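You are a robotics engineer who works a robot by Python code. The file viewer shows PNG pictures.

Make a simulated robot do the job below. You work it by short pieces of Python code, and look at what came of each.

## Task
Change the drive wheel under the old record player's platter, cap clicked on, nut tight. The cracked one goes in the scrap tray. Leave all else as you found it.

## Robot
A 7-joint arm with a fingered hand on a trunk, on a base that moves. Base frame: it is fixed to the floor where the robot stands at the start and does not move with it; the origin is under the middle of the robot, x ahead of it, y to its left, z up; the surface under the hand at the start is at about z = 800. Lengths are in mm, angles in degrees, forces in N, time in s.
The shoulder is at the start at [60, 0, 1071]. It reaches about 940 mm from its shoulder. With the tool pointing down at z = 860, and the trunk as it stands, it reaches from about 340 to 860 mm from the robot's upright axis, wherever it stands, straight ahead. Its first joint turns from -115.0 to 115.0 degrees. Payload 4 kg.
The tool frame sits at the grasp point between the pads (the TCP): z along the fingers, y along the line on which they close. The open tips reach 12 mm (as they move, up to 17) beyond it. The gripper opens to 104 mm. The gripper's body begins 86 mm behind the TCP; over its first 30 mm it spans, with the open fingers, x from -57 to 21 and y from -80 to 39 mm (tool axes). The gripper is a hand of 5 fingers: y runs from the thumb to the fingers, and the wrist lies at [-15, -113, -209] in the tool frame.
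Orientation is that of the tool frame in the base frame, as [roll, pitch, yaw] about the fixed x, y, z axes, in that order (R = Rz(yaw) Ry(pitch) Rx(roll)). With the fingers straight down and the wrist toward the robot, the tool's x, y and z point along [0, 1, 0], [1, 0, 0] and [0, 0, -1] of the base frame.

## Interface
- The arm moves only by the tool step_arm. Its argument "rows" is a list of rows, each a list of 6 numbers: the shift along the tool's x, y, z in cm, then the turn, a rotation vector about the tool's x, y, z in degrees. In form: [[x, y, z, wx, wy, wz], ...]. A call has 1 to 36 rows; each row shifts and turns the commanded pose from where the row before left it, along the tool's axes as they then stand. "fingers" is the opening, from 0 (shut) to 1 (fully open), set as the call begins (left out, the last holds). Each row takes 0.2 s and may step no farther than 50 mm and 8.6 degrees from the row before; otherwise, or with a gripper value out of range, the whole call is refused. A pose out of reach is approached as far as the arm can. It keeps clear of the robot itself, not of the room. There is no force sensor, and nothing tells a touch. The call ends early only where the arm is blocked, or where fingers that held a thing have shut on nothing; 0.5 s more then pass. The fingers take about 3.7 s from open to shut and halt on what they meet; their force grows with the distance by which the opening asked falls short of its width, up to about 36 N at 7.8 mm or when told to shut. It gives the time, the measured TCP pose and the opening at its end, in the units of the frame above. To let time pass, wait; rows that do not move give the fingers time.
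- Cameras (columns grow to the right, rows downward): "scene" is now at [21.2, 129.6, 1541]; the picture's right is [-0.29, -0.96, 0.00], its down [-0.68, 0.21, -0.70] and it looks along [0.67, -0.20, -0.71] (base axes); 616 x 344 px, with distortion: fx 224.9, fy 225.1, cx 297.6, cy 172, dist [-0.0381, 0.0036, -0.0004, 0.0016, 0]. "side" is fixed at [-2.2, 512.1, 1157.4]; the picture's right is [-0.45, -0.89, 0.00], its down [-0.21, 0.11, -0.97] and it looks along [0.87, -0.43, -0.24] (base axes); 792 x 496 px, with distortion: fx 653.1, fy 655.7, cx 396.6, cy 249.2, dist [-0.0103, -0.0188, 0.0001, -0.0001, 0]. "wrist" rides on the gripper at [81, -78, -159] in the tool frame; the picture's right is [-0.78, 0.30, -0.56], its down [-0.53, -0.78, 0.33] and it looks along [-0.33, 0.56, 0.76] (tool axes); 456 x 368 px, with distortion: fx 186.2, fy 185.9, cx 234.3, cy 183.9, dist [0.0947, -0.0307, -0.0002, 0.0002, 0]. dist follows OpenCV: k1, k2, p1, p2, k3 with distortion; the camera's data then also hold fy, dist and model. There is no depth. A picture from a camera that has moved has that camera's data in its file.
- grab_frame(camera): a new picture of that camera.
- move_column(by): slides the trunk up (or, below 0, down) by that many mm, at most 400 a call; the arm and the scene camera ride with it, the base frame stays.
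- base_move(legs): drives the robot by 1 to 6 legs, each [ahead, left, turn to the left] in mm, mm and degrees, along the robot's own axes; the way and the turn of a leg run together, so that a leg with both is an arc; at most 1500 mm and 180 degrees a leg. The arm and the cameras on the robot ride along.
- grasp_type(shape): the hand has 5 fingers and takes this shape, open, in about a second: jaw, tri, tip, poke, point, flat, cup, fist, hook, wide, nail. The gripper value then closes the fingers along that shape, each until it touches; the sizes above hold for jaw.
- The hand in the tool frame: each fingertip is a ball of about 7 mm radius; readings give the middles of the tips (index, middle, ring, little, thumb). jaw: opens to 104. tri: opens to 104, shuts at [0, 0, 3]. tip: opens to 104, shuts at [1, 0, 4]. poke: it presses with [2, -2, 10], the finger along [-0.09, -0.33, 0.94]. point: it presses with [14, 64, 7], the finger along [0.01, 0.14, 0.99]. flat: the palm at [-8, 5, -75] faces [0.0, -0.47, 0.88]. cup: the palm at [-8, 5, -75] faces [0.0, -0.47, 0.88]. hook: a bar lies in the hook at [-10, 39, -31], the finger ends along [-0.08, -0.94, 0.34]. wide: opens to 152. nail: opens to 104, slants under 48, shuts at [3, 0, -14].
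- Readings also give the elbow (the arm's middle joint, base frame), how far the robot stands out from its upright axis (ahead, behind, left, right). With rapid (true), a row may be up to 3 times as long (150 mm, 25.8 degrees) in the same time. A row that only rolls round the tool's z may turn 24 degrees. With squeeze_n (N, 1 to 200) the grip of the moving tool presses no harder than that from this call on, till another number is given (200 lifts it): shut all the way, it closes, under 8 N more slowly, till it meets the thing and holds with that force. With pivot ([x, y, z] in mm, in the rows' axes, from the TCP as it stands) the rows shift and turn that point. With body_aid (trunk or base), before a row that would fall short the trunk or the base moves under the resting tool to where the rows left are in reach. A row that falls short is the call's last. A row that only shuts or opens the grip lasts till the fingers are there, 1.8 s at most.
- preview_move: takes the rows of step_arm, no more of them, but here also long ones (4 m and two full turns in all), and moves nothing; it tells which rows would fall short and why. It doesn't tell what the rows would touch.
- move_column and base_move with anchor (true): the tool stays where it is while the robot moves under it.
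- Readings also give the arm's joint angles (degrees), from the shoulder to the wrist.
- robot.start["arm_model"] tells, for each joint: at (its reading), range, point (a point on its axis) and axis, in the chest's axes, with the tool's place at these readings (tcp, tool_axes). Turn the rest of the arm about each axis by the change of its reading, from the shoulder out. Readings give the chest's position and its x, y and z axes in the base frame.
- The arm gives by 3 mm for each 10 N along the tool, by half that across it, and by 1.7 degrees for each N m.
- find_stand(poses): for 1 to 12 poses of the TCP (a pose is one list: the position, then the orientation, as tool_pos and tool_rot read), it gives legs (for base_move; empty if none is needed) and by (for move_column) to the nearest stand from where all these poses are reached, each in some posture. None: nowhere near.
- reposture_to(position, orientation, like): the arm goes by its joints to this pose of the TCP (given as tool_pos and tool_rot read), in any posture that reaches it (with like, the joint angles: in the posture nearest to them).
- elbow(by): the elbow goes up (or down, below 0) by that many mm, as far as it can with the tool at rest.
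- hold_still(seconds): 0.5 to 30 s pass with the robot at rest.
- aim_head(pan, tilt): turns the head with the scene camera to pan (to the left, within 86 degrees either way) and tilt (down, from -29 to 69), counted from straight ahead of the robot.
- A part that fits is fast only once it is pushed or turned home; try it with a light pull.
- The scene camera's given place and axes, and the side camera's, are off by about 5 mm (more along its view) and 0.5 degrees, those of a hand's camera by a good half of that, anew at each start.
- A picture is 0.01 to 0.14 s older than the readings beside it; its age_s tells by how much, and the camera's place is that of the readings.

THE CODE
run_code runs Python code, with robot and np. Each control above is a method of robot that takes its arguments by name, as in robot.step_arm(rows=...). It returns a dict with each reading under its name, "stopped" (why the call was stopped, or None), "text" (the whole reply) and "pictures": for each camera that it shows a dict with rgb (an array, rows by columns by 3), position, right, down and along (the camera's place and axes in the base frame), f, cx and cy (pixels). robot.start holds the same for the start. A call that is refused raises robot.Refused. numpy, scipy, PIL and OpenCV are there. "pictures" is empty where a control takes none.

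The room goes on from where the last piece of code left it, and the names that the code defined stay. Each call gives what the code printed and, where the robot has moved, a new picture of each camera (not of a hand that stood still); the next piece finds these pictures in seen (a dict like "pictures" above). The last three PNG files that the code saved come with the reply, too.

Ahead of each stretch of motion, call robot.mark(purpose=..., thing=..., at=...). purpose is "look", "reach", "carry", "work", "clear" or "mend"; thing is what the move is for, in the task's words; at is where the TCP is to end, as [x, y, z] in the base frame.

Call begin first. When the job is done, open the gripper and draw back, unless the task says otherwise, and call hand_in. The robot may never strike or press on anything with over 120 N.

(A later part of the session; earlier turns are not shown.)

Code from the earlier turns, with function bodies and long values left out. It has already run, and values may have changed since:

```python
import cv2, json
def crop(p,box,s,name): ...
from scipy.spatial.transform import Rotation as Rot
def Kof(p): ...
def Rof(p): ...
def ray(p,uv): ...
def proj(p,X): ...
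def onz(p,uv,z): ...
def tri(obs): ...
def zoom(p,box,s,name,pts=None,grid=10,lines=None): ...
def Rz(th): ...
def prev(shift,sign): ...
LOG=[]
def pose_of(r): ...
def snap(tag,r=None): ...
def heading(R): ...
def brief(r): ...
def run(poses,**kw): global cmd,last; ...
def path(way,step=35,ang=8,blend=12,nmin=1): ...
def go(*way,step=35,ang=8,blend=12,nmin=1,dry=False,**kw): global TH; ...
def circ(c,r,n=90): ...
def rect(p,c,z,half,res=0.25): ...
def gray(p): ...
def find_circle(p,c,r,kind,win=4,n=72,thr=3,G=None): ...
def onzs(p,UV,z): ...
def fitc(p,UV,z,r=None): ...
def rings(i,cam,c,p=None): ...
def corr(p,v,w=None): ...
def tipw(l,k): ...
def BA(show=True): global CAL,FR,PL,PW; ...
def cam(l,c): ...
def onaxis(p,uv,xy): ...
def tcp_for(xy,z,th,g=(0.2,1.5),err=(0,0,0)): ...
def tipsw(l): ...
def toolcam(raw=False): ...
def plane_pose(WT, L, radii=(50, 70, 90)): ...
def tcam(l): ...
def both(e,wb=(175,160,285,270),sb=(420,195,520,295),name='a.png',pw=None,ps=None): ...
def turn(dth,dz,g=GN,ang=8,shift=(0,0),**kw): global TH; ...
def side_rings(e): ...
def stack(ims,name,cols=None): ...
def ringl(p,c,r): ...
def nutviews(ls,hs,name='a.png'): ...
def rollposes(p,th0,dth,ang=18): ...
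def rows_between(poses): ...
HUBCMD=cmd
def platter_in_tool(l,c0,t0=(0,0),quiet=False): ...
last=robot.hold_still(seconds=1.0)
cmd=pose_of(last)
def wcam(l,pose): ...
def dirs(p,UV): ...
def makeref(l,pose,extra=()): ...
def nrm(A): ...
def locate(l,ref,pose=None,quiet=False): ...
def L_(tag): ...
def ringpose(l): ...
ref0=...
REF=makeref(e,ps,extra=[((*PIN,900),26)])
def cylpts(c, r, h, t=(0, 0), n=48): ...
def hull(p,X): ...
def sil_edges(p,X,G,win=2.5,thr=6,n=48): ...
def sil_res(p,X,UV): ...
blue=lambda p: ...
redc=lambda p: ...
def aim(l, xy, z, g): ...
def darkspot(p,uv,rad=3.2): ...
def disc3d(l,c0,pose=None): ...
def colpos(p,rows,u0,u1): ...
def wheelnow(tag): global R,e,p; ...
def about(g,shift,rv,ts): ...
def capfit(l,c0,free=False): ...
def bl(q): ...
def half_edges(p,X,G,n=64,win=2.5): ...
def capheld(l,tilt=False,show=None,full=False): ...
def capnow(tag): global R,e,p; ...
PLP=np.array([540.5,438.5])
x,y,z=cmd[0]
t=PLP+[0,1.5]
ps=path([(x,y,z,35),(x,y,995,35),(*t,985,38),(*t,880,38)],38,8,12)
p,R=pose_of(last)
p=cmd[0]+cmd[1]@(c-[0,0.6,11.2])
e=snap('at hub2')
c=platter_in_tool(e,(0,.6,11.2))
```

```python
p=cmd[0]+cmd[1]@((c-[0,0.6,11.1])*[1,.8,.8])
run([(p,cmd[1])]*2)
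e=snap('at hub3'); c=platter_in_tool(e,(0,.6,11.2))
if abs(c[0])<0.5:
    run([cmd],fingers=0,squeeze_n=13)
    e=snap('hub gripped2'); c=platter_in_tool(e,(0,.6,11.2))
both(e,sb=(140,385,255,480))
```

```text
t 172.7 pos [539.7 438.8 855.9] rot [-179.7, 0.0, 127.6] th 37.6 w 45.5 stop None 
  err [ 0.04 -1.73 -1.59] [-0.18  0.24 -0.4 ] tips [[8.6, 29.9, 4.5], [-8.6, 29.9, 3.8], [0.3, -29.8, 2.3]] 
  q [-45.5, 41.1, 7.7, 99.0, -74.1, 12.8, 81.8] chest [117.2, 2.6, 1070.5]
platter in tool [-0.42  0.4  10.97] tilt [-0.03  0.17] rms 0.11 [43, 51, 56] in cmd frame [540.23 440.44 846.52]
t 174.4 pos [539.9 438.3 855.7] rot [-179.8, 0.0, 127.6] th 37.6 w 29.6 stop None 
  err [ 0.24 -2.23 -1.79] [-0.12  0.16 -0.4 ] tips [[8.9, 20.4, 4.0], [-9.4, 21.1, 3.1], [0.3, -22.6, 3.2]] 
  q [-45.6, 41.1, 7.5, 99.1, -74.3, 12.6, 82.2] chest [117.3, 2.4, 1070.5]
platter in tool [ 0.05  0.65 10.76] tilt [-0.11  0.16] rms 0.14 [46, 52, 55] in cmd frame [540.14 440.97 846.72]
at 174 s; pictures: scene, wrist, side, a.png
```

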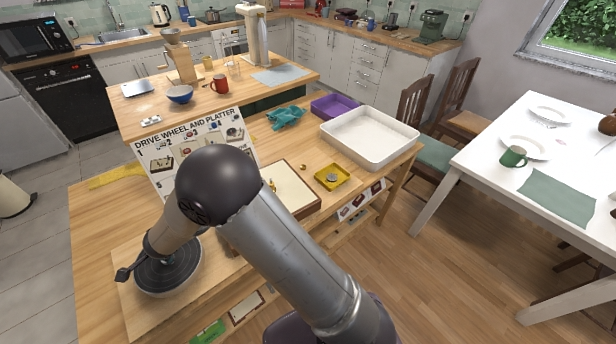

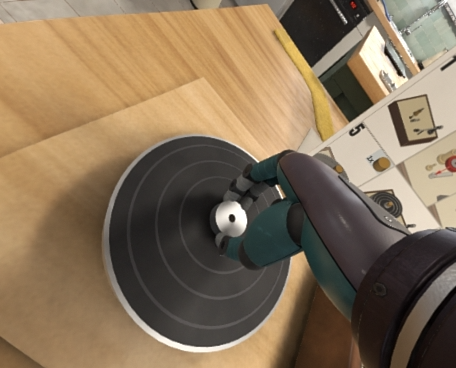

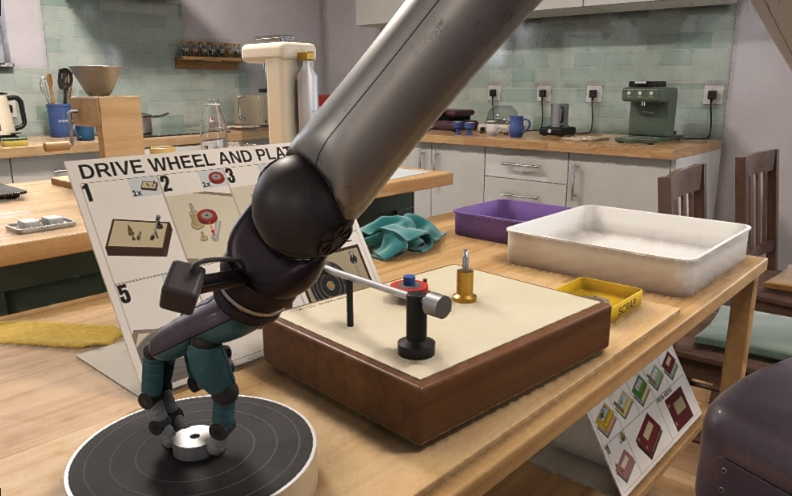

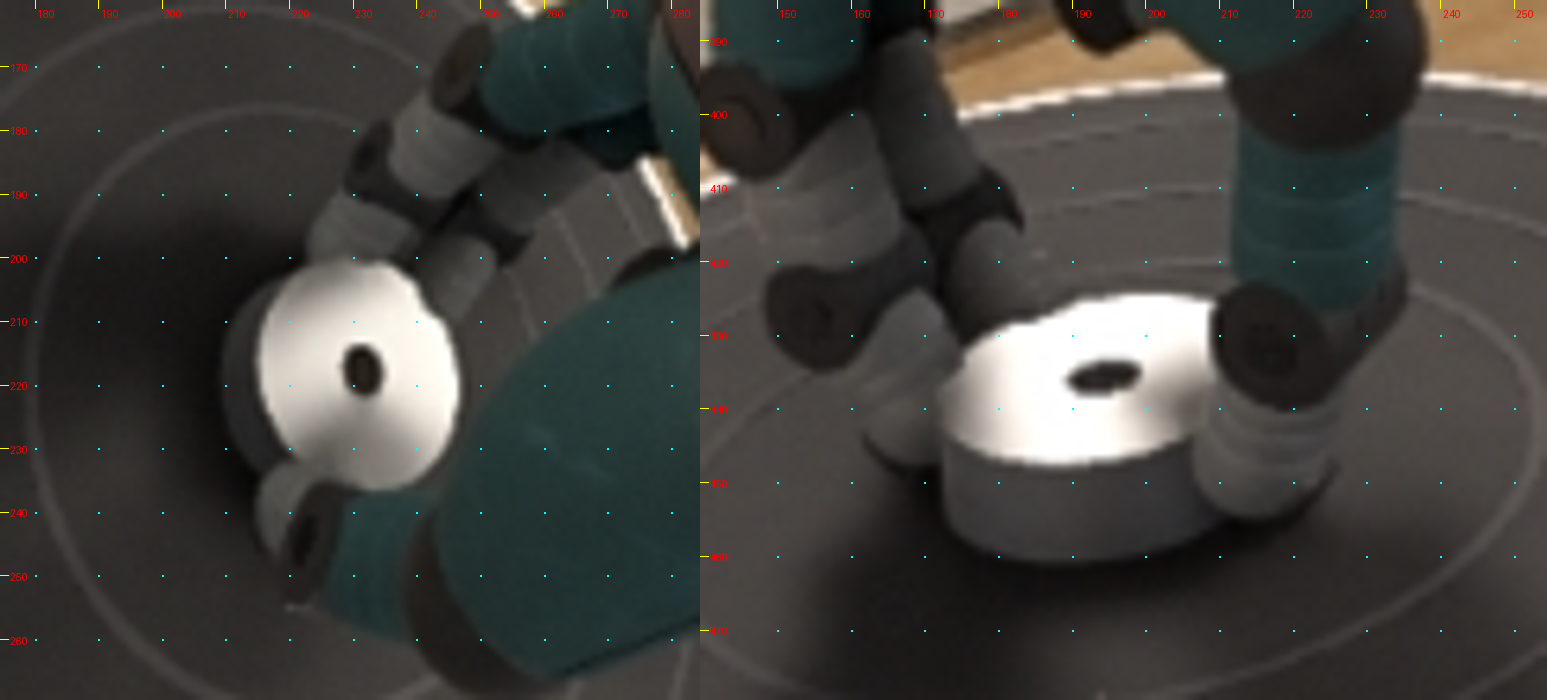

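```python
HUB2=cmd; x,y,z=cmd[0]
robot.mark(purpose="carry",thing="platter",at=[699,64,1000])
run([(np.array([x,y,z+d]),cmd[1]) for d in (1,3,6,8)])
e=snap('pl +8'); c=platter_in_tool(e,(0,.6,11.2))
last=robot.hold_still(seconds=1.5); brief(last)
e=snap('pl +8b'); c=platter_in_tool(e,*LOG[-2]['pl']); both(e,sb=(140,375,255,470))
```

```text
t 175.8 pos [540.9 438.6 865.9] rot [-179.9, 0.0, 127.7] th 37.7 w 25.8 stop None 
  err [ 1.24 -1.93  0.41] [-0.06  0.08 -0.3 ] tips [[8.6, 15.4, 2.7], [-8.7, 18.1, 3.1], [0.1, -16.3, 1.1]] 
  q [-44.0, 40.1, 9.7, 99.0, -72.1, 14.0, 79.1] chest [117.2, 2.2, 1070.7]
platter in tool [ 1.95 -0.03 20.73] tilt [-0.13  0.01] rms 0.12 [49, 52, 56] in cmd frame [538.44 442.04 844.76]
t 177.3 pos [541.  438.6 866. ] rot [-180.0, -0.1, 127.7] th 37.7 w 24.9 stop None 
  err [ 1.34 -1.93  0.51] [ 0.08  0.06 -0.3 ] tips [[8.6, 15.4, 2.7], [-8.7, 18.1, 3.1], [0.1, -16.3, 1.1]] 
  q [-44.2, 40.0, 9.4, 99.1, -72.4, 13.7, 79.4] chest [117.2, 2.3, 1070.5]
platter in tool [ 2.01 -0.14 20.84] tilt [-0.14 -0.1 ] rms 0.12 [50, 52, 56] in cmd frame [538.31 442.03 844.64]
at 177 s; pictures: scene, wrist, side, a.png
```

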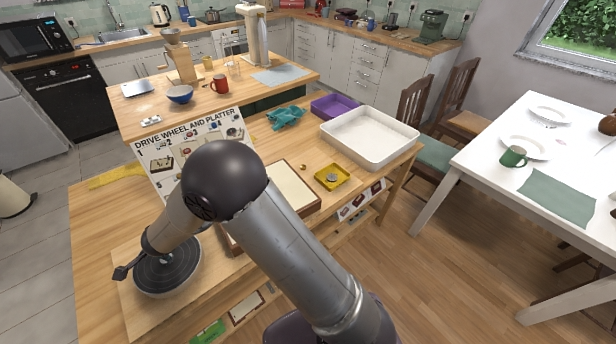

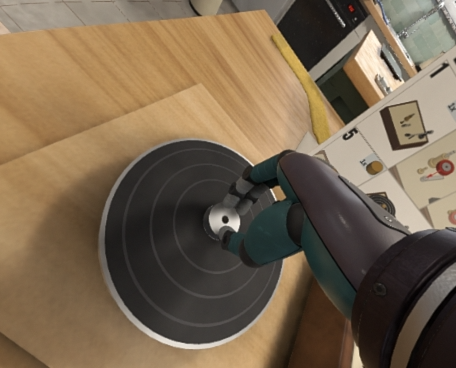

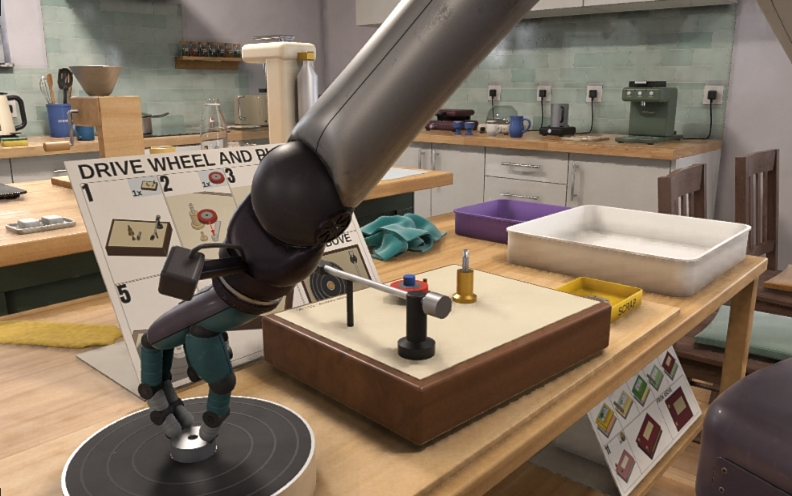

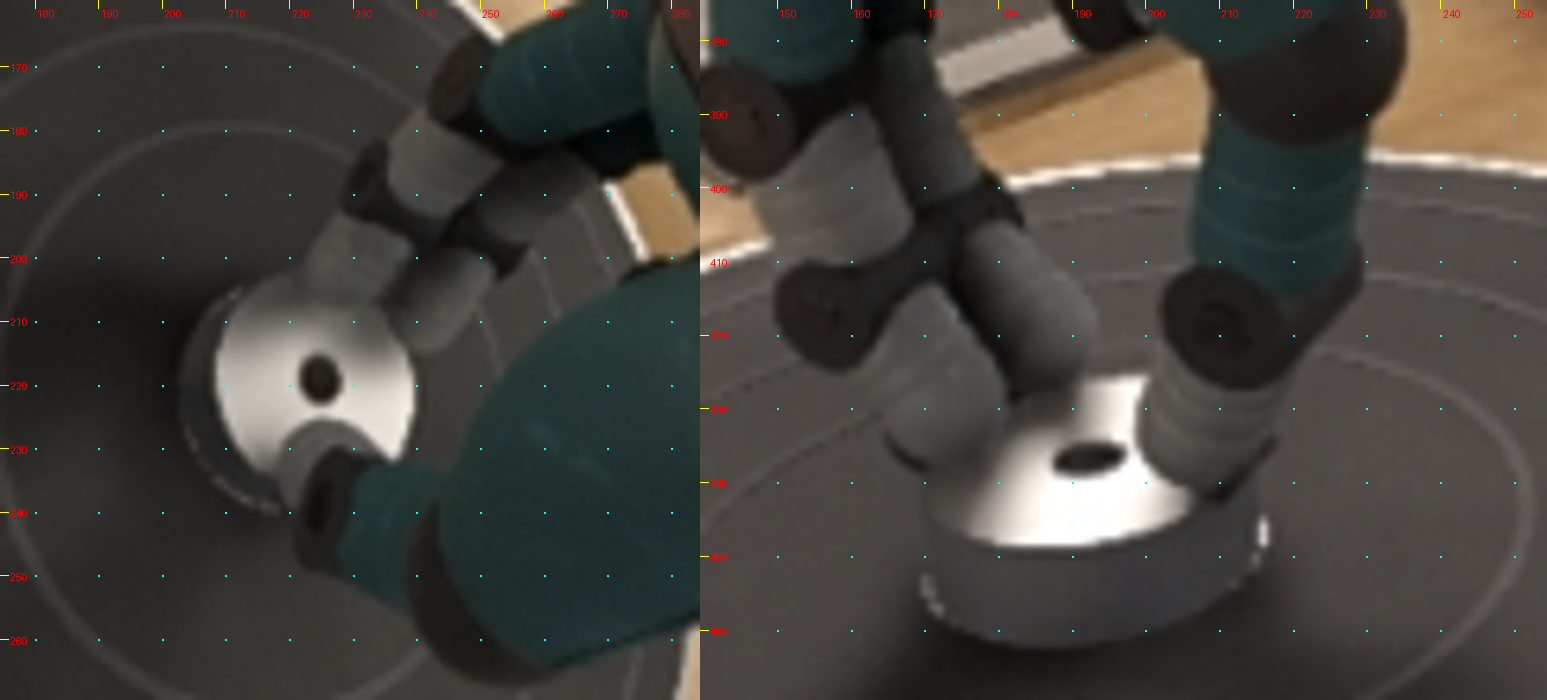

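```python
for t,dz in (('over hub',962-940.34),('at hub',0),('hub gripped',0),('platter +22',22),('platter +22 b',22),('platter +90',90)):
    l=L_(t); p,R=locate(l,ref0,quiet=True); print(t,p,'sag',HUBCMD[0][2]+dz-p[2],l['r']['tool_rot'],l['r']['width'],l['r']['fingertips'][2:4])
ims=[zoom(L_(t)['side'],(430,v,510,v+60),8,'a.png') for t,v in (('hub gripped',220),('platter +22',204),('platter +22 b',204),('platter +90',152))]
stack(ims,'a.png',2)
ims=[zoom(L_(t)['wrist'],(195,175,275,255),7,'b.png') for t in ('hub gripped','platter +22','platter +22 b','platter +90')]
stack(ims,'b.png',2)
```

```text
over hub [697.21  65.21 959.57] sag 2.427924229973655 [-179.7, 0.0, 130.3] 56.9 [[-24.8, -7.3, -54.7], [-36.1, -7.8, -61.5]]
at hub [700.13  61.75 937.53] sag 2.8100227159725364 [-179.7, -0.1, 130.5] 56.9 [[-24.8, -7.3, -54.7], [-36.1, -7.8, -61.5]]
hub gripped [698.84  61.66 937.67] sag 2.6647035516849655 [-179.8, 0.0, 130.3] 32.9 [[-24.8, -6.4, -55.9], [-36.1, -7.8, -61.5]]
platter +22 [698.24  61.7  959.97] sag 2.370358398809799 [-179.6, 0.1, 130.4] 24.4 [[-25.0, -4.8, -64.8], [-37.1, -5.9, -69.6]]
platter +22 b [698.45  61.5  960.29] sag 2.0479985169247357 [-179.6, 0.1, 130.4] 24.4 [[-25.1, -4.5, -65.9], [-36.9, -5.5, -71.3]]
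platter +90 [ 698.57   63.01 1028.  ] sag 2.334483316093838 [-179.6, 0.1, 130.4] 24.1 [[-25.1, -4.5, -65.9], [-36.9, -5.5, -71.3]]
at 177 s; pictures: a.png, b.png
```

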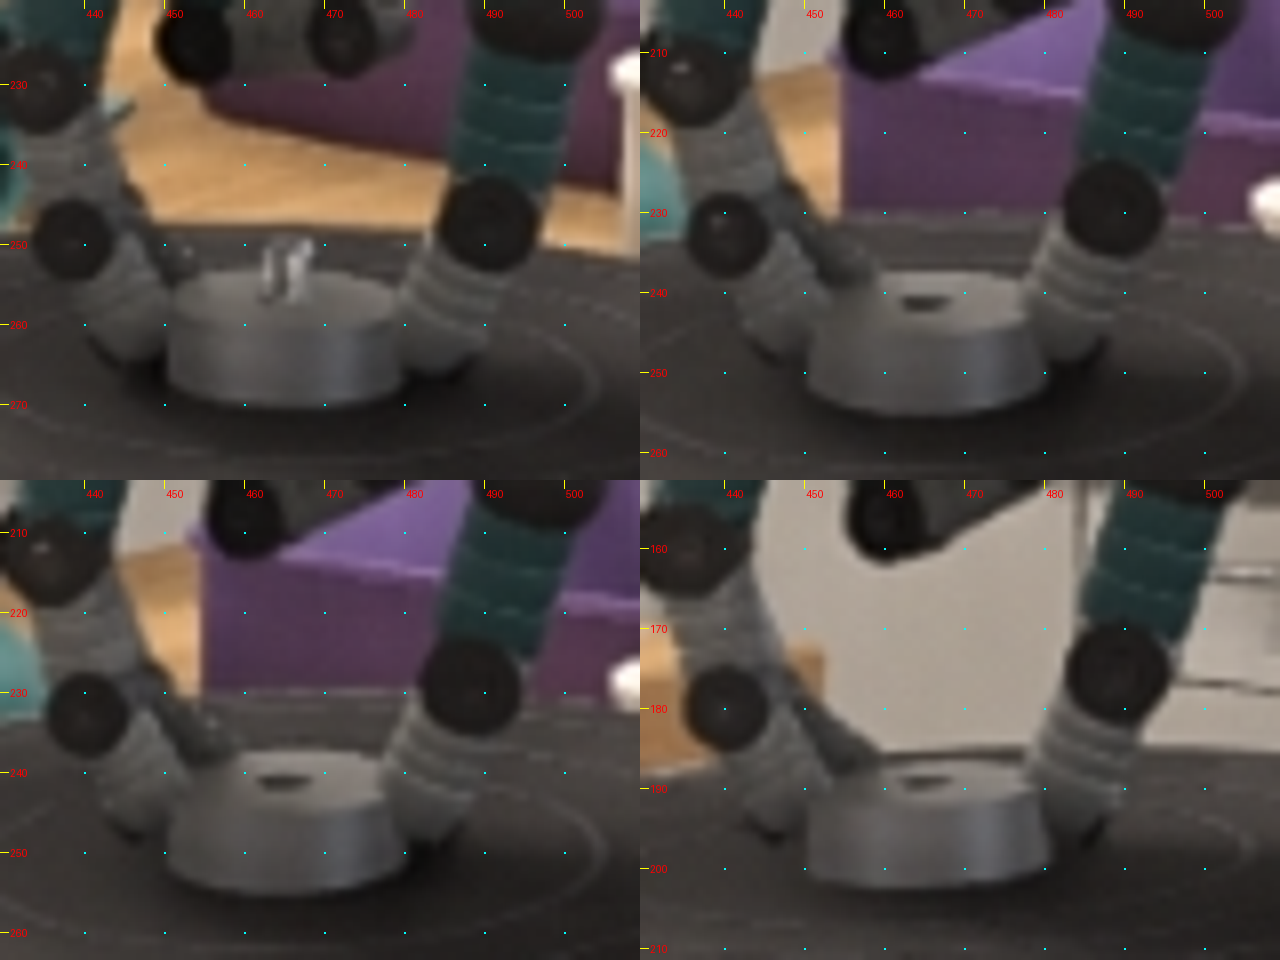

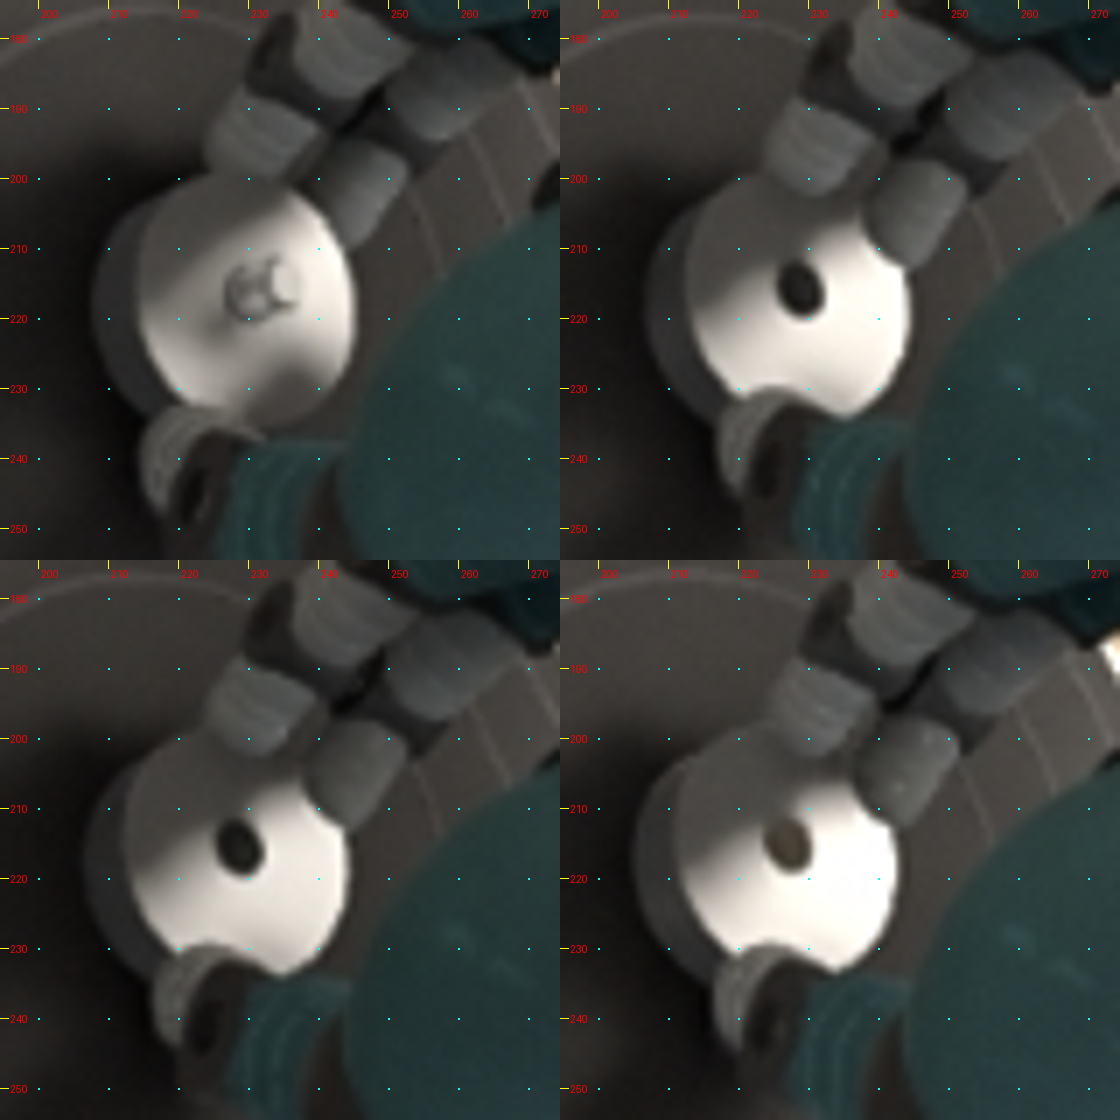

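```python
def lean(a,b):
    A=gray(a['scene']).astype(np.uint8);B=gray(b['scene']).astype(np.uint8); M=np.zeros_like(A); M[5:85,60:560]=255
    f=cv2.goodFeaturesToTrack(A,300,.02,5,mask=M); g,st,er=cv2.calcOpticalFlowPyrLK(A,B,f,None,winSize=(15,15),maxLevel=1,criteria=(3,50,1e-3)); return np.median((g-f)[:,0],0)
for t in ('over hub','at hub','hub gripped','platter +22','platter +22 b','platter +90','nut +295','nut pull','nut +890','nut pull2','at cap','cap gripped2','cap pulled','cap pressed','cap pressed2','cap thumb','cap after thumb','cap test pull','at hub3','hub gripped2','pl +8','pl +8b'):
    l=L_(t); print('%16s'%t,lean(L_('at hub'),l).round(3)*1000,l['r']['chest position'],l['r']['chest axes'][2])
```

```text
over hub [-3.  4.] [118.7, 1.3, 1071.2] [0.0016, 0.0002, 1.0]
          at hub [0. 0.] [118.7, 1.3, 1071.2] [0.0016, 0.0002, 1.0]
     hub gripped [-7.  8.] [118.7, 1.4, 1071.2] [0.0016, 0.0002, 1.0]
     platter +22 [ -63. -228.] [119.8, -0.2, 1071.3] [0.0024, 0.0, 1.0]
   platter +22 b [ -40. -252.] [119.9, -0.3, 1071.3] [0.0025, 0.0, 1.0]
     platter +90 [ -33. -187.] [119.4, 0.0, 1070.8] [0.0021, 0.0003, 1.0]
        nut +295 [ 130. -453.] [119.0, 1.9, 1070.4] [0.0028, 0.0012, 1.0]
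        nut pull [ 133. -594.] [119.8, 1.4, 1071.1] [0.0035, 0.0014, 1.0]
        nut +890 [   9. -445.] [118.6, 1.6, 1069.7] [0.0027, 0.0008, 1.0]
       nut pull2 [  99. -437.] [118.6, 1.7, 1069.7] [0.0026, 0.0009, 1.0]
          at cap [ 11. -70.] [118.2, 0.5, 1070.8] [0.0016, 0.0005, 1.0]
    cap gripped2 [  29. -188.] [118.6, 0.5, 1070.6] [0.002, 0.0005, 1.0]
      cap pulled [  6. -99.] [118.2, 0.5, 1070.8] [0.0018, 0.0005, 1.0]
     cap pressed [ -1. 100.] [118.2, 0.6, 1071.7] [0.001, 0.0002, 1.0]
    cap pressed2 [-31. 164.] [117.6, 0.2, 1070.5] [0.0008, 0.0002, 1.0]
       cap thumb [ -1. 327.] [116.5, 0.3, 1070.7] [0.0001, 0.0, 1.0]
 cap after thumb [  6. -69.] [118.8, 1.7, 1070.6] [0.0017, 0.0005, 1.0]
   cap test pull [  25. -134.] [119.0, 1.7, 1070.6] [0.002, 0.0005, 1.0]
         at hub3 [136.  53.] [117.2, 2.6, 1070.5] [0.0011, 0.002, 1.0]
    hub gripped2 [82. 41.] [117.3, 2.4, 1070.5] [0.0012, 0.0018, 1.0]
           pl +8 [68. 57.] [117.2, 2.2, 1070.7] [0.0011, 0.0016, 1.0]
          pl +8b [113.  50.] [117.2, 2.3, 1070.5] [0.0011, 0.0017, 1.0]
at 177 s; pictures: none, as the robot has not moved
```

```python
robot.mark(purpose="mend",thing="platter",at=[539,440,857])
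run([cmd],fingers=0.46)
e=snap('hub reopened'); c=platter_in_tool(e,(2,0,20))
p=cmd[0]+cmd[1]@(c-[0,0.6,11.1])
run([(p+[0,0,d],cmd[1]) for d in (5,2,0.5,0,0)])
e=snap('at hub4'); c=platter_in_tool(e,(0,.6,11.2))
```

```text
t 178.4 pos [540.3 437.  864.3] rot [-179.9, -0.1, 127.7] th 37.7 w 47.2 stop None 
  err [ 0.64 -3.53 -1.19] [ 0.02  0.14 -0.3 ] tips [[9.1, 31.0, 4.2], [-7.7, 31.0, 4.2], [-1.0, -31.9, 2.7]] 
  q [-44.3, 40.1, 9.3, 99.2, -72.5, 13.7, 79.6] chest [117.2, 2.5, 1070.5]
platter in tool [ 1.94  0.83 18.98] tilt [-0.07  0.05] rms 0.16 [45, 52, 55] in cmd frame [539.12 442.56 846.5 ]
t 179.5 pos [539.  440.  857.1] rot [-179.9, -0.1, 127.7] th 37.7 w 47.7 stop None 
  err [ 0.35 -2.19 -0.5 ] [ 0.02  0.14 -0.3 ] tips [[9.1, 31.0, 4.2], [-7.7, 31.0, 4.2], [-1.0, -31.9, 2.7]] 
  q [-46.0, 41.0, 7.4, 99.1, -74.2, 12.7, 82.2] chest [117.2, 2.5, 1070.5]
platter in tool [-0.19  0.83 11.95] tilt [-0.05  0.09] rms 0.12 [43, 51, 56] in cmd frame [539.42 442.55 845.65]
at 180 s; pictures: scene, wrist, side
```

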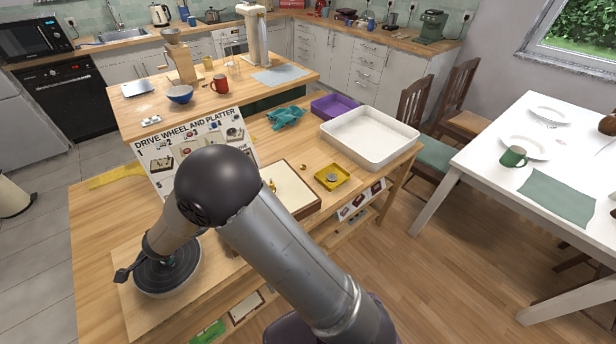

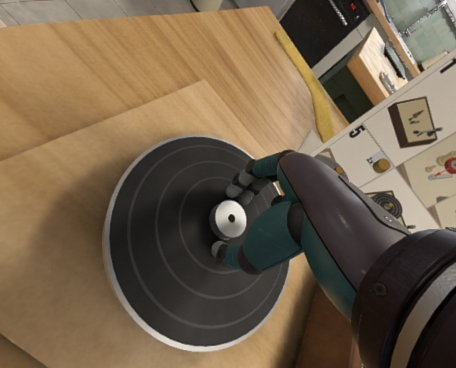

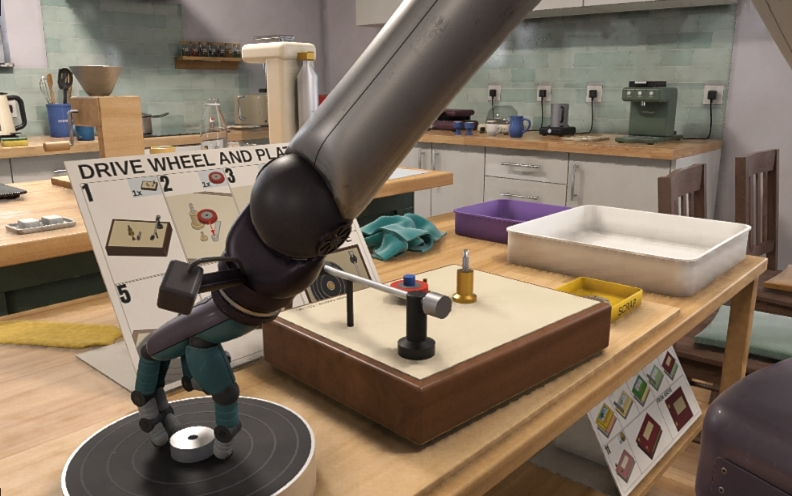

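```python
p=cmd[0]+cmd[1]@np.array([0.8,0.1,0.9])
run([(p,cmd[1])]*2)
e=snap('at hub5'); c=platter_in_tool(e,(0,.6,11.2))
run([cmd]*3,fingers=0,squeeze_n=200)
e=snap('hub gripped3'); c=platter_in_tool(e,(0,.6,11.2))
both(e,sb=(140,385,255,480))
```

```text
t 180.1 pos [539.  440.  858.2] rot [-179.9, 0.0, 127.7] th 37.7 w 47.7 stop None 
  err [ 0.77 -2.89  1.5 ] [-0.06  0.08 -0.3 ] tips [[9.1, 31.0, 4.2], [-7.7, 31.0, 4.2], [-1.0, -31.9, 2.7]] 
  q [-46.2, 41.0, 7.2, 99.1, -74.4, 12.6, 82.5] chest [117.2, 2.5, 1070.5]
platter in tool [-0.61  0.96 11.17] tilt [-0.1   0.12] rms 0.12 [43, 52, 56] in cmd frame [539.37 442.99 845.54]
t 181.9 pos [539.  439.6 857.9] rot [-180.0, 0.0, 127.7] th 37.7 w 23.1 stop None 
  err [ 0.77 -3.29  1.2 ] [-0.   0.  -0.3] tips [[7.9, 20.6, 4.2], [-11.8, 19.7, 3.3], [-0.7, -20.4, 3.1]] 
  q [-46.3, 41.1, 7.0, 99.1, -74.5, 12.5, 82.7] chest [117.0, 2.3, 1070.5]
platter in tool [-0.    1.44 10.93] tilt [-0.12  0.05] rms 0.12 [46, 52, 56] in cmd frame [539.37 443.77 845.77]
at 182 s; pictures: scene, wrist, side, a.png
```

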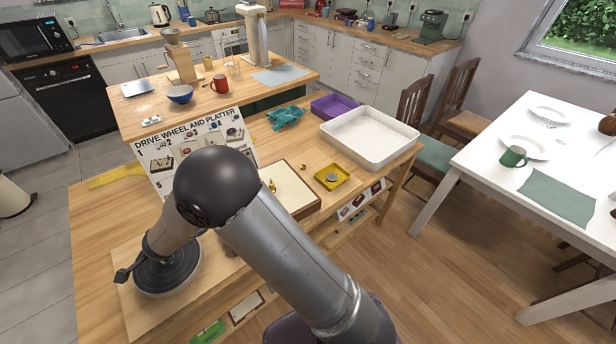

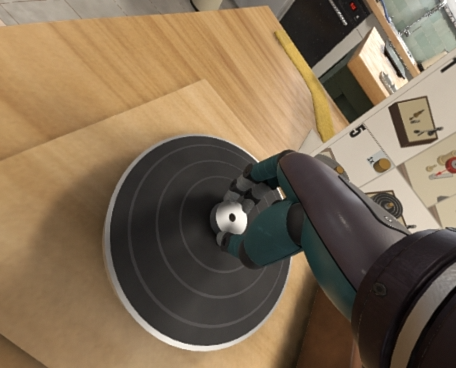

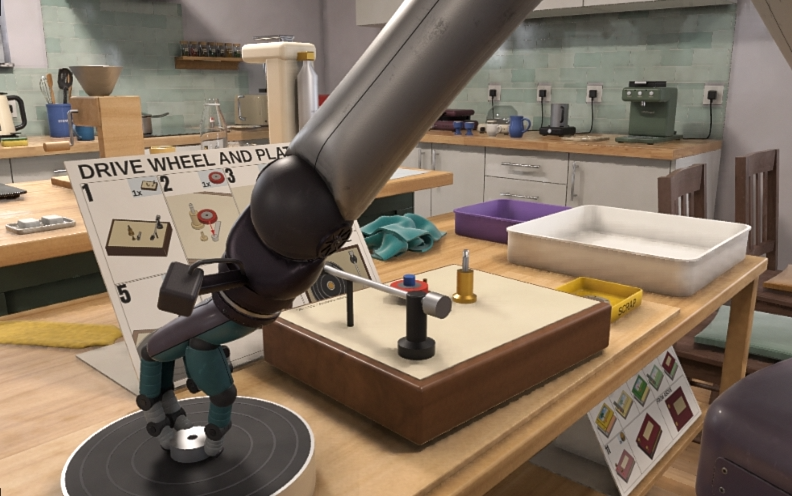

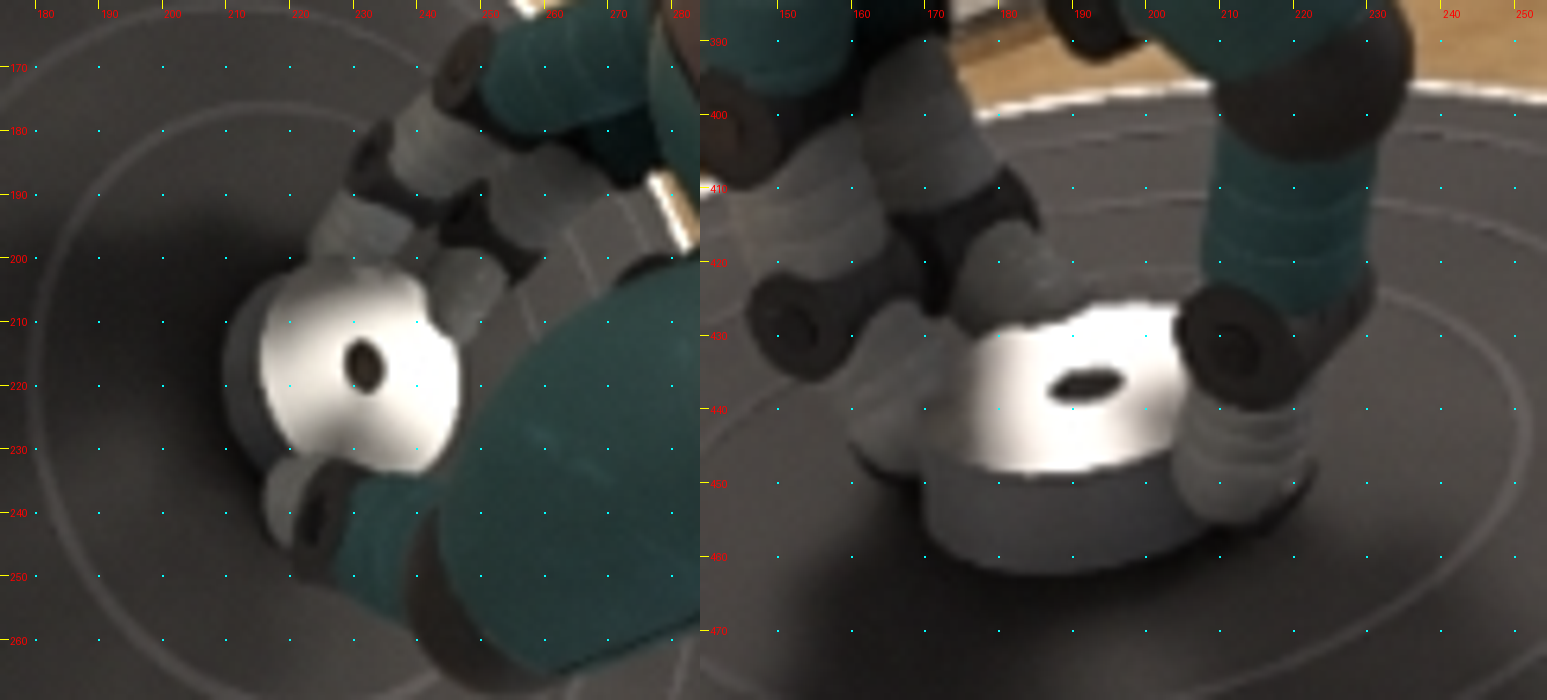

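```python
HUB2=cmd; x,y,z=cmd[0]
robot.mark(purpose="carry",thing="platter",at=[699,64,1000])
run([(np.array([x,y,z+d]),cmd[1]) for d in (1,3,6,8)])
e=snap('pl2 +8'); c=platter_in_tool(e,(0,1,11.5))
last=robot.hold_still(seconds=1.0); brief(last)
e=snap('pl2 +8b'); c=platter_in_tool(e,*LOG[-2]['pl']); both(e,sb=(140,375,255,470))
print([darkspot(tcam(l),(231,217),5) for l in LOG[-3:]], lean(LOG[-3],e))
```

```text
t 183.1 pos [538.  441.2 862.9] rot [-179.9, 0.0, 127.7] th 37.7 w 22.3 stop None 
  err [-0.23 -1.69 -1.8 ] [-0.06  0.08 -0.3 ] tips [[10.1, 22.0, 3.9], [-11.8, 19.7, 3.3], [0.0, -20.9, 2.8]] 
  q [-45.0, 40.4, 8.8, 99.0, -72.6, 13.7, 80.2] chest [117.7, 3.0, 1070.4]
platter in tool [ 0.8   1.79 11.68] tilt [-0.61 -0.59] rms 0.13 [47, 50, 55] in cmd frame [539.15 444.61 853.02]
t 184.1 pos [540.3 440.9 865.9] rot [-179.8, 0.0, 127.6] th 37.6 w 21.5 stop None 
  err [ 2.07 -1.99  1.2 ] [-0.12  0.16 -0.4 ] tips [[8.2, 21.8, 3.7], [-10.4, 17.6, 2.9], [-3.0, -20.7, 2.7]] 
  q [-44.5, 40.1, 9.5, 98.9, -71.9, 14.2, 79.2] chest [117.7, 3.0, 1070.5]
platter in tool [ 1.7   1.3  12.71] tilt [-1.91 -0.9 ] rms 0.13 [47, 52, 55] in cmd frame [538.21 445.03 852.  ]
[array([231.73, 217.13]), array([230.84, 216.35]), array([229.22, 216.34])] [ 0.02 -0.16]
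at 184 s; pictures: scene, wrist, side, a.png
```

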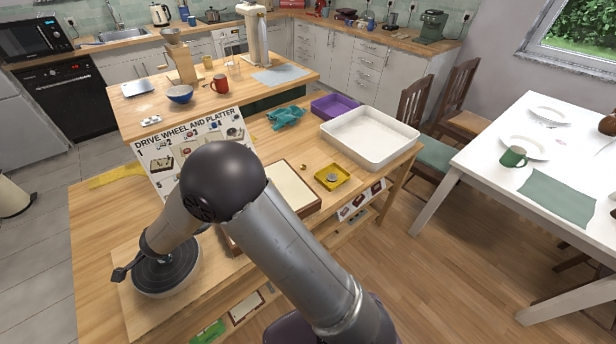

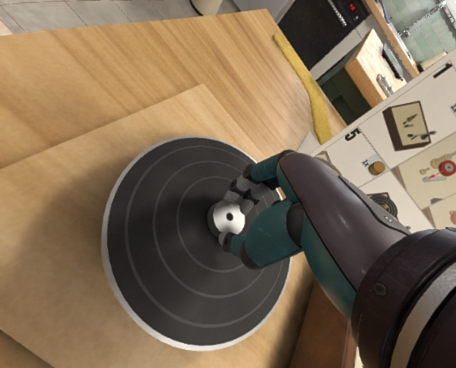

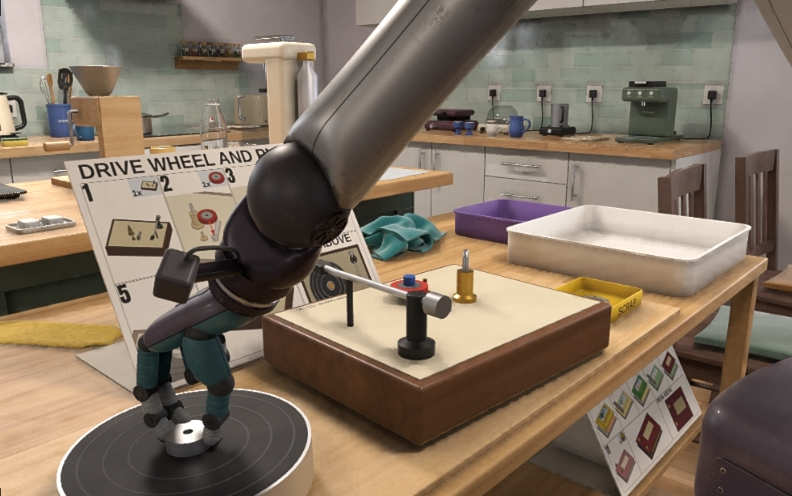

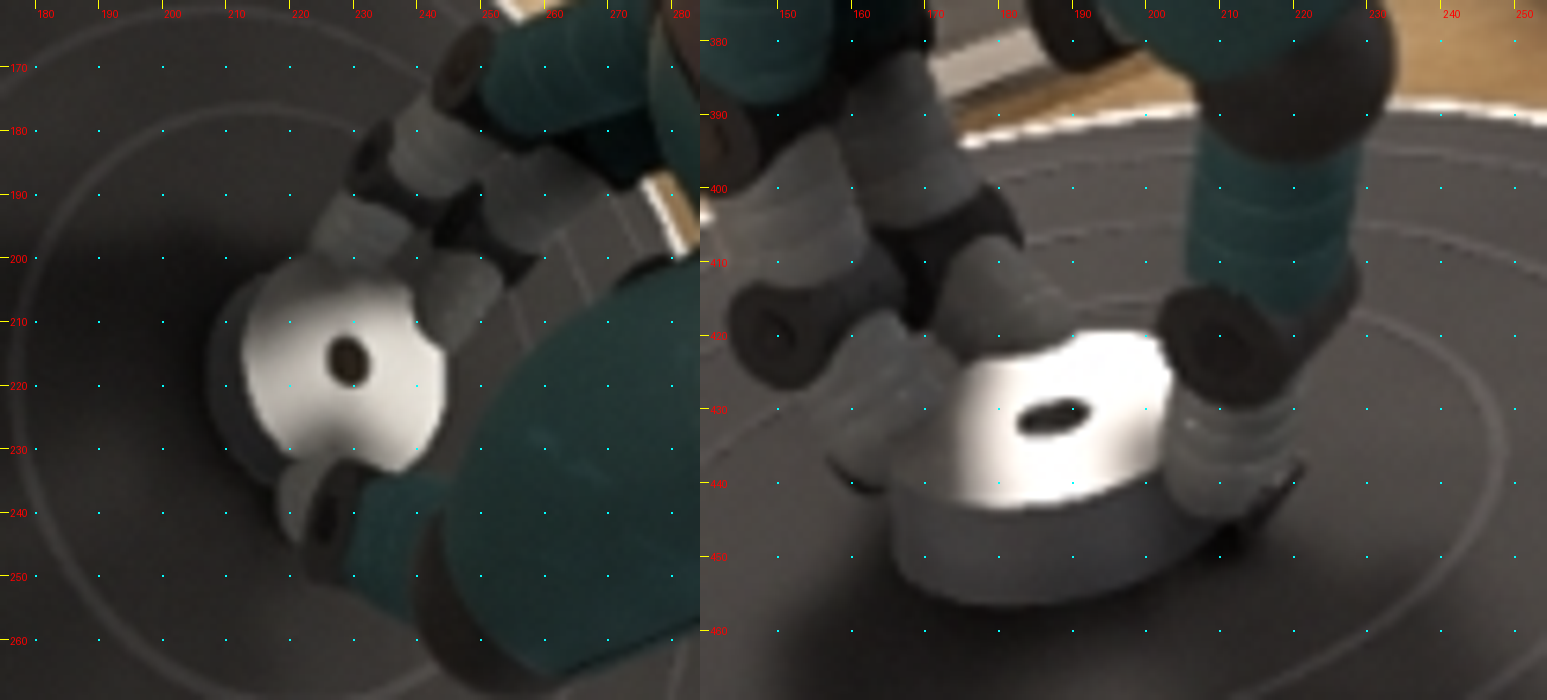

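```python
robot.mark(purpose="mend",thing="platter",at=[538,441,859])
x,y,z=HUB2[0]
run([(np.array([x,y,z+d]),cmd[1]) for d in (6,4,2.5)])
e=snap('pl2 down'); c=platter_in_tool(e,*LOG[-2]['pl'])
run([cmd],fingers=0.5)
run([(np.array([x,y,z+d]),cmd[1]) for d in (8,22,36,42)],fingers=0.8)
last=robot.grasp_type(shape='jaw'); brief(last); print(last['fingertips'])
e=snap('jaw over hub'); c=platter_in_tool(e,(2,1,53))
```

```text
t 185.6 pos [539.7 440.8 860.2] rot [-179.9, 0.0, 127.7] th 37.7 w 21.3 stop None 
  err [ 1.47 -2.09  1.  ] [-0.06  0.08 -0.3 ] tips [[9.5, 21.8, 4.0], [-9.0, 18.5, 4.1], [-0.9, -19.7, 3.2]] 
  q [-45.9, 40.7, 7.6, 99.0, -73.6, 12.9, 81.6] chest [117.6, 3.0, 1070.5]
platter in tool [ 4.59  0.94 13.09] tilt [-0.23 -0.34] rms 0.13 [48, 53, 56] in cmd frame [536.15 447.08 846.11]
t 187.8 pos [539.  439.6 860.4] rot [-179.9, -0.1, 127.6] th 37.6 w 52.4 stop None 
  err [ 0.77 -3.29  1.2 ] [ 0.02  0.14 -0.4 ] tips [[9.8, 32.6, 3.3], [-9.9, 32.7, 4.4], [0.4, -34.2, 3.0]] 
  q [-45.9, 40.7, 7.7, 99.1, -73.4, 13.0, 81.4] chest [117.2, 2.5, 1070.5]
t 189.2 pos [540.2 440.3 899.6] rot [-179.9, -0.1, 127.6] th 37.6 w 82.3 stop None 
  err [ 1.97 -2.59  0.9 ] [ 0.02  0.14 -0.4 ] tips [[9.8, 49.2, 4.3], [-7.3, 49.1, 3.1], [-1.4, -49.8, 2.9]] 
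  q [-39.3, 36.9, 16.4, 98.6, -64.3, 18.6, 69.2] chest [117.2, 2.4, 1070.5]
t 190.1 pos [540.1 440.5 899.6] rot [-179.9, 0.0, 127.7] th 37.7 w 104.0 stop None 
  err [ 1.87 -2.39  0.9 ] [-0.06  0.08 -0.3 ] tips [[6.4, 57.8, 3.0], [-10.6, 59.7, 4.3], [0.3, -58.8, 2.7]] 
  q [-39.2, 36.9, 16.4, 98.5, -64.3, 18.6, 69.1] chest [117.2, 2.4, 1070.5]
[[6.4, 57.8, 3.0], [-10.6, 59.7, 4.3], [-27.7, 53.7, 0.8], [-43.2, 47.7, -15.5], [0.3, -58.8, 2.7]]
platter in tool [ 4.78  0.71 52.81] tilt [0.07 0.02] rms 0.13 [57, 53, 60] in cmd frame [535.85 447.09 845.89]
at 190 s; pictures: scene, wrist, side
```

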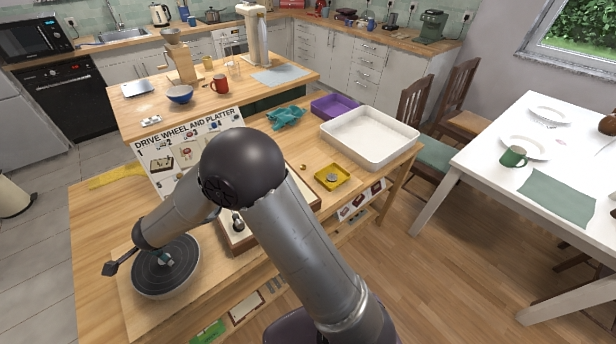

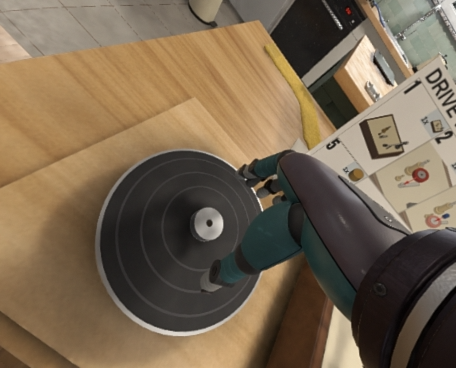

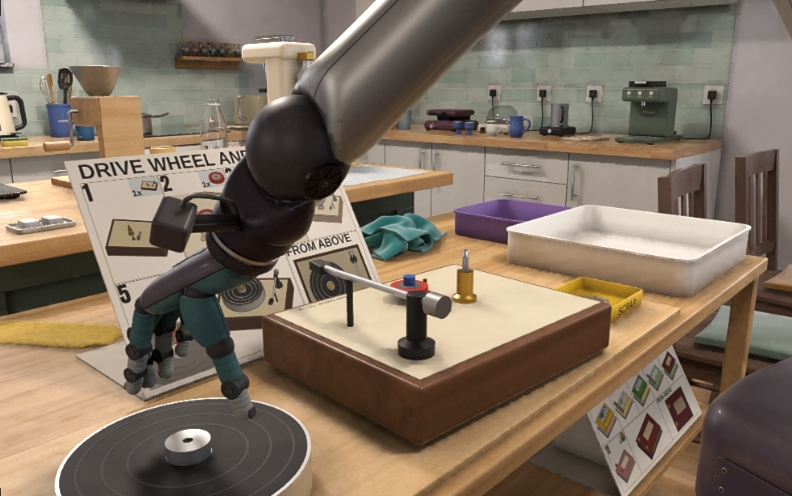

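```python
RY=Rot.from_rotvec([0,3,0],degrees=True).as_matrix()
def hubaim(c,g,Rn):
    # g: wanted place of the hub's axis at fingertip height (x,y) and clearance of the TCP over the mat
    Cw=cmd[0]+cmd[1]@c; o=Rn@np.array([g[0],g[1],3.5]); return np.array([Cw[0]-o[0],Cw[1]-o[1],Cw[2]+g[2]])
Rn=Rz(38)@RY; p=hubaim(c,(-6.5,0.3,11.6),Rn)
robot.mark(purpose="reach",thing="platter",at=[533,449,857])
p0=cmd[0]; ps=[]
for s,h in zip((.15,.4,.65,.85,1,1,1,1,1,1),(.04,.15,.3,.45,.6,.74,.86,.95,1,1)):
    ps.append((np.r_[p0[:2]+(p-p0)[:2]*s,p0[2]+(p-p0)[2]*h],Rz(38)@Rot.from_rotvec([0,3*s,0],degrees=True).as_matrix()))
run(ps,fingers=0.45); print(last['fingertips'])
def hubnow(tag,c0=None):
    global e,c
    pl=c0 or LOG[-1]['pl']; e=snap(tag); c=platter_in_tool(e,*pl); t=np.radians(e['pl'][1]); print('  hub axis at tips',c[:2]+t*(3.5-c[2]),'clearance %.2f'%(c[2]+c[:2]@t),e['r']['fingertips'][2:4])
hubnow('jaw at hub',((-6.9,.3,11.3),(-3,0)))
both(e,sb=(130,385,245,480))
```

```text
t 192.7 pos [533.2 448.6 857.4] rot [-179.8, -2.8, 127.6] th 37.6 w 46.4 stop None 
  err [ 1.47 -3.28 -0.09] [-0.28  0.04 -0.39] tips [[6.4, 30.3, 4.8], [-10.9, 31.1, 4.1], [0.1, -31.6, 2.4]] 
  q [-45.5, 41.3, 8.2, 98.8, -73.2, 11.0, 82.6] chest [117.2, 2.5, 1070.5]
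[[6.4, 30.3, 4.8], [-10.9, 31.1, 4.1], [-27.7, 30.7, 0.1], [-43.0, 32.8, -11.8], [0.1, -31.6, 2.4]]
platter in tool [-6.6   0.7  11.41] tilt [-2.84  0.12] rms 0.12 [41, 49, 54] in cmd frame [535.97 447.59 845.75]
  hub axis at tips [-6.21  0.69] clearance 11.74 [[-27.7, 30.7, 0.1], [-43.0, 32.8, -11.8]]
at 193 s; pictures: scene, wrist, side, a.png
```

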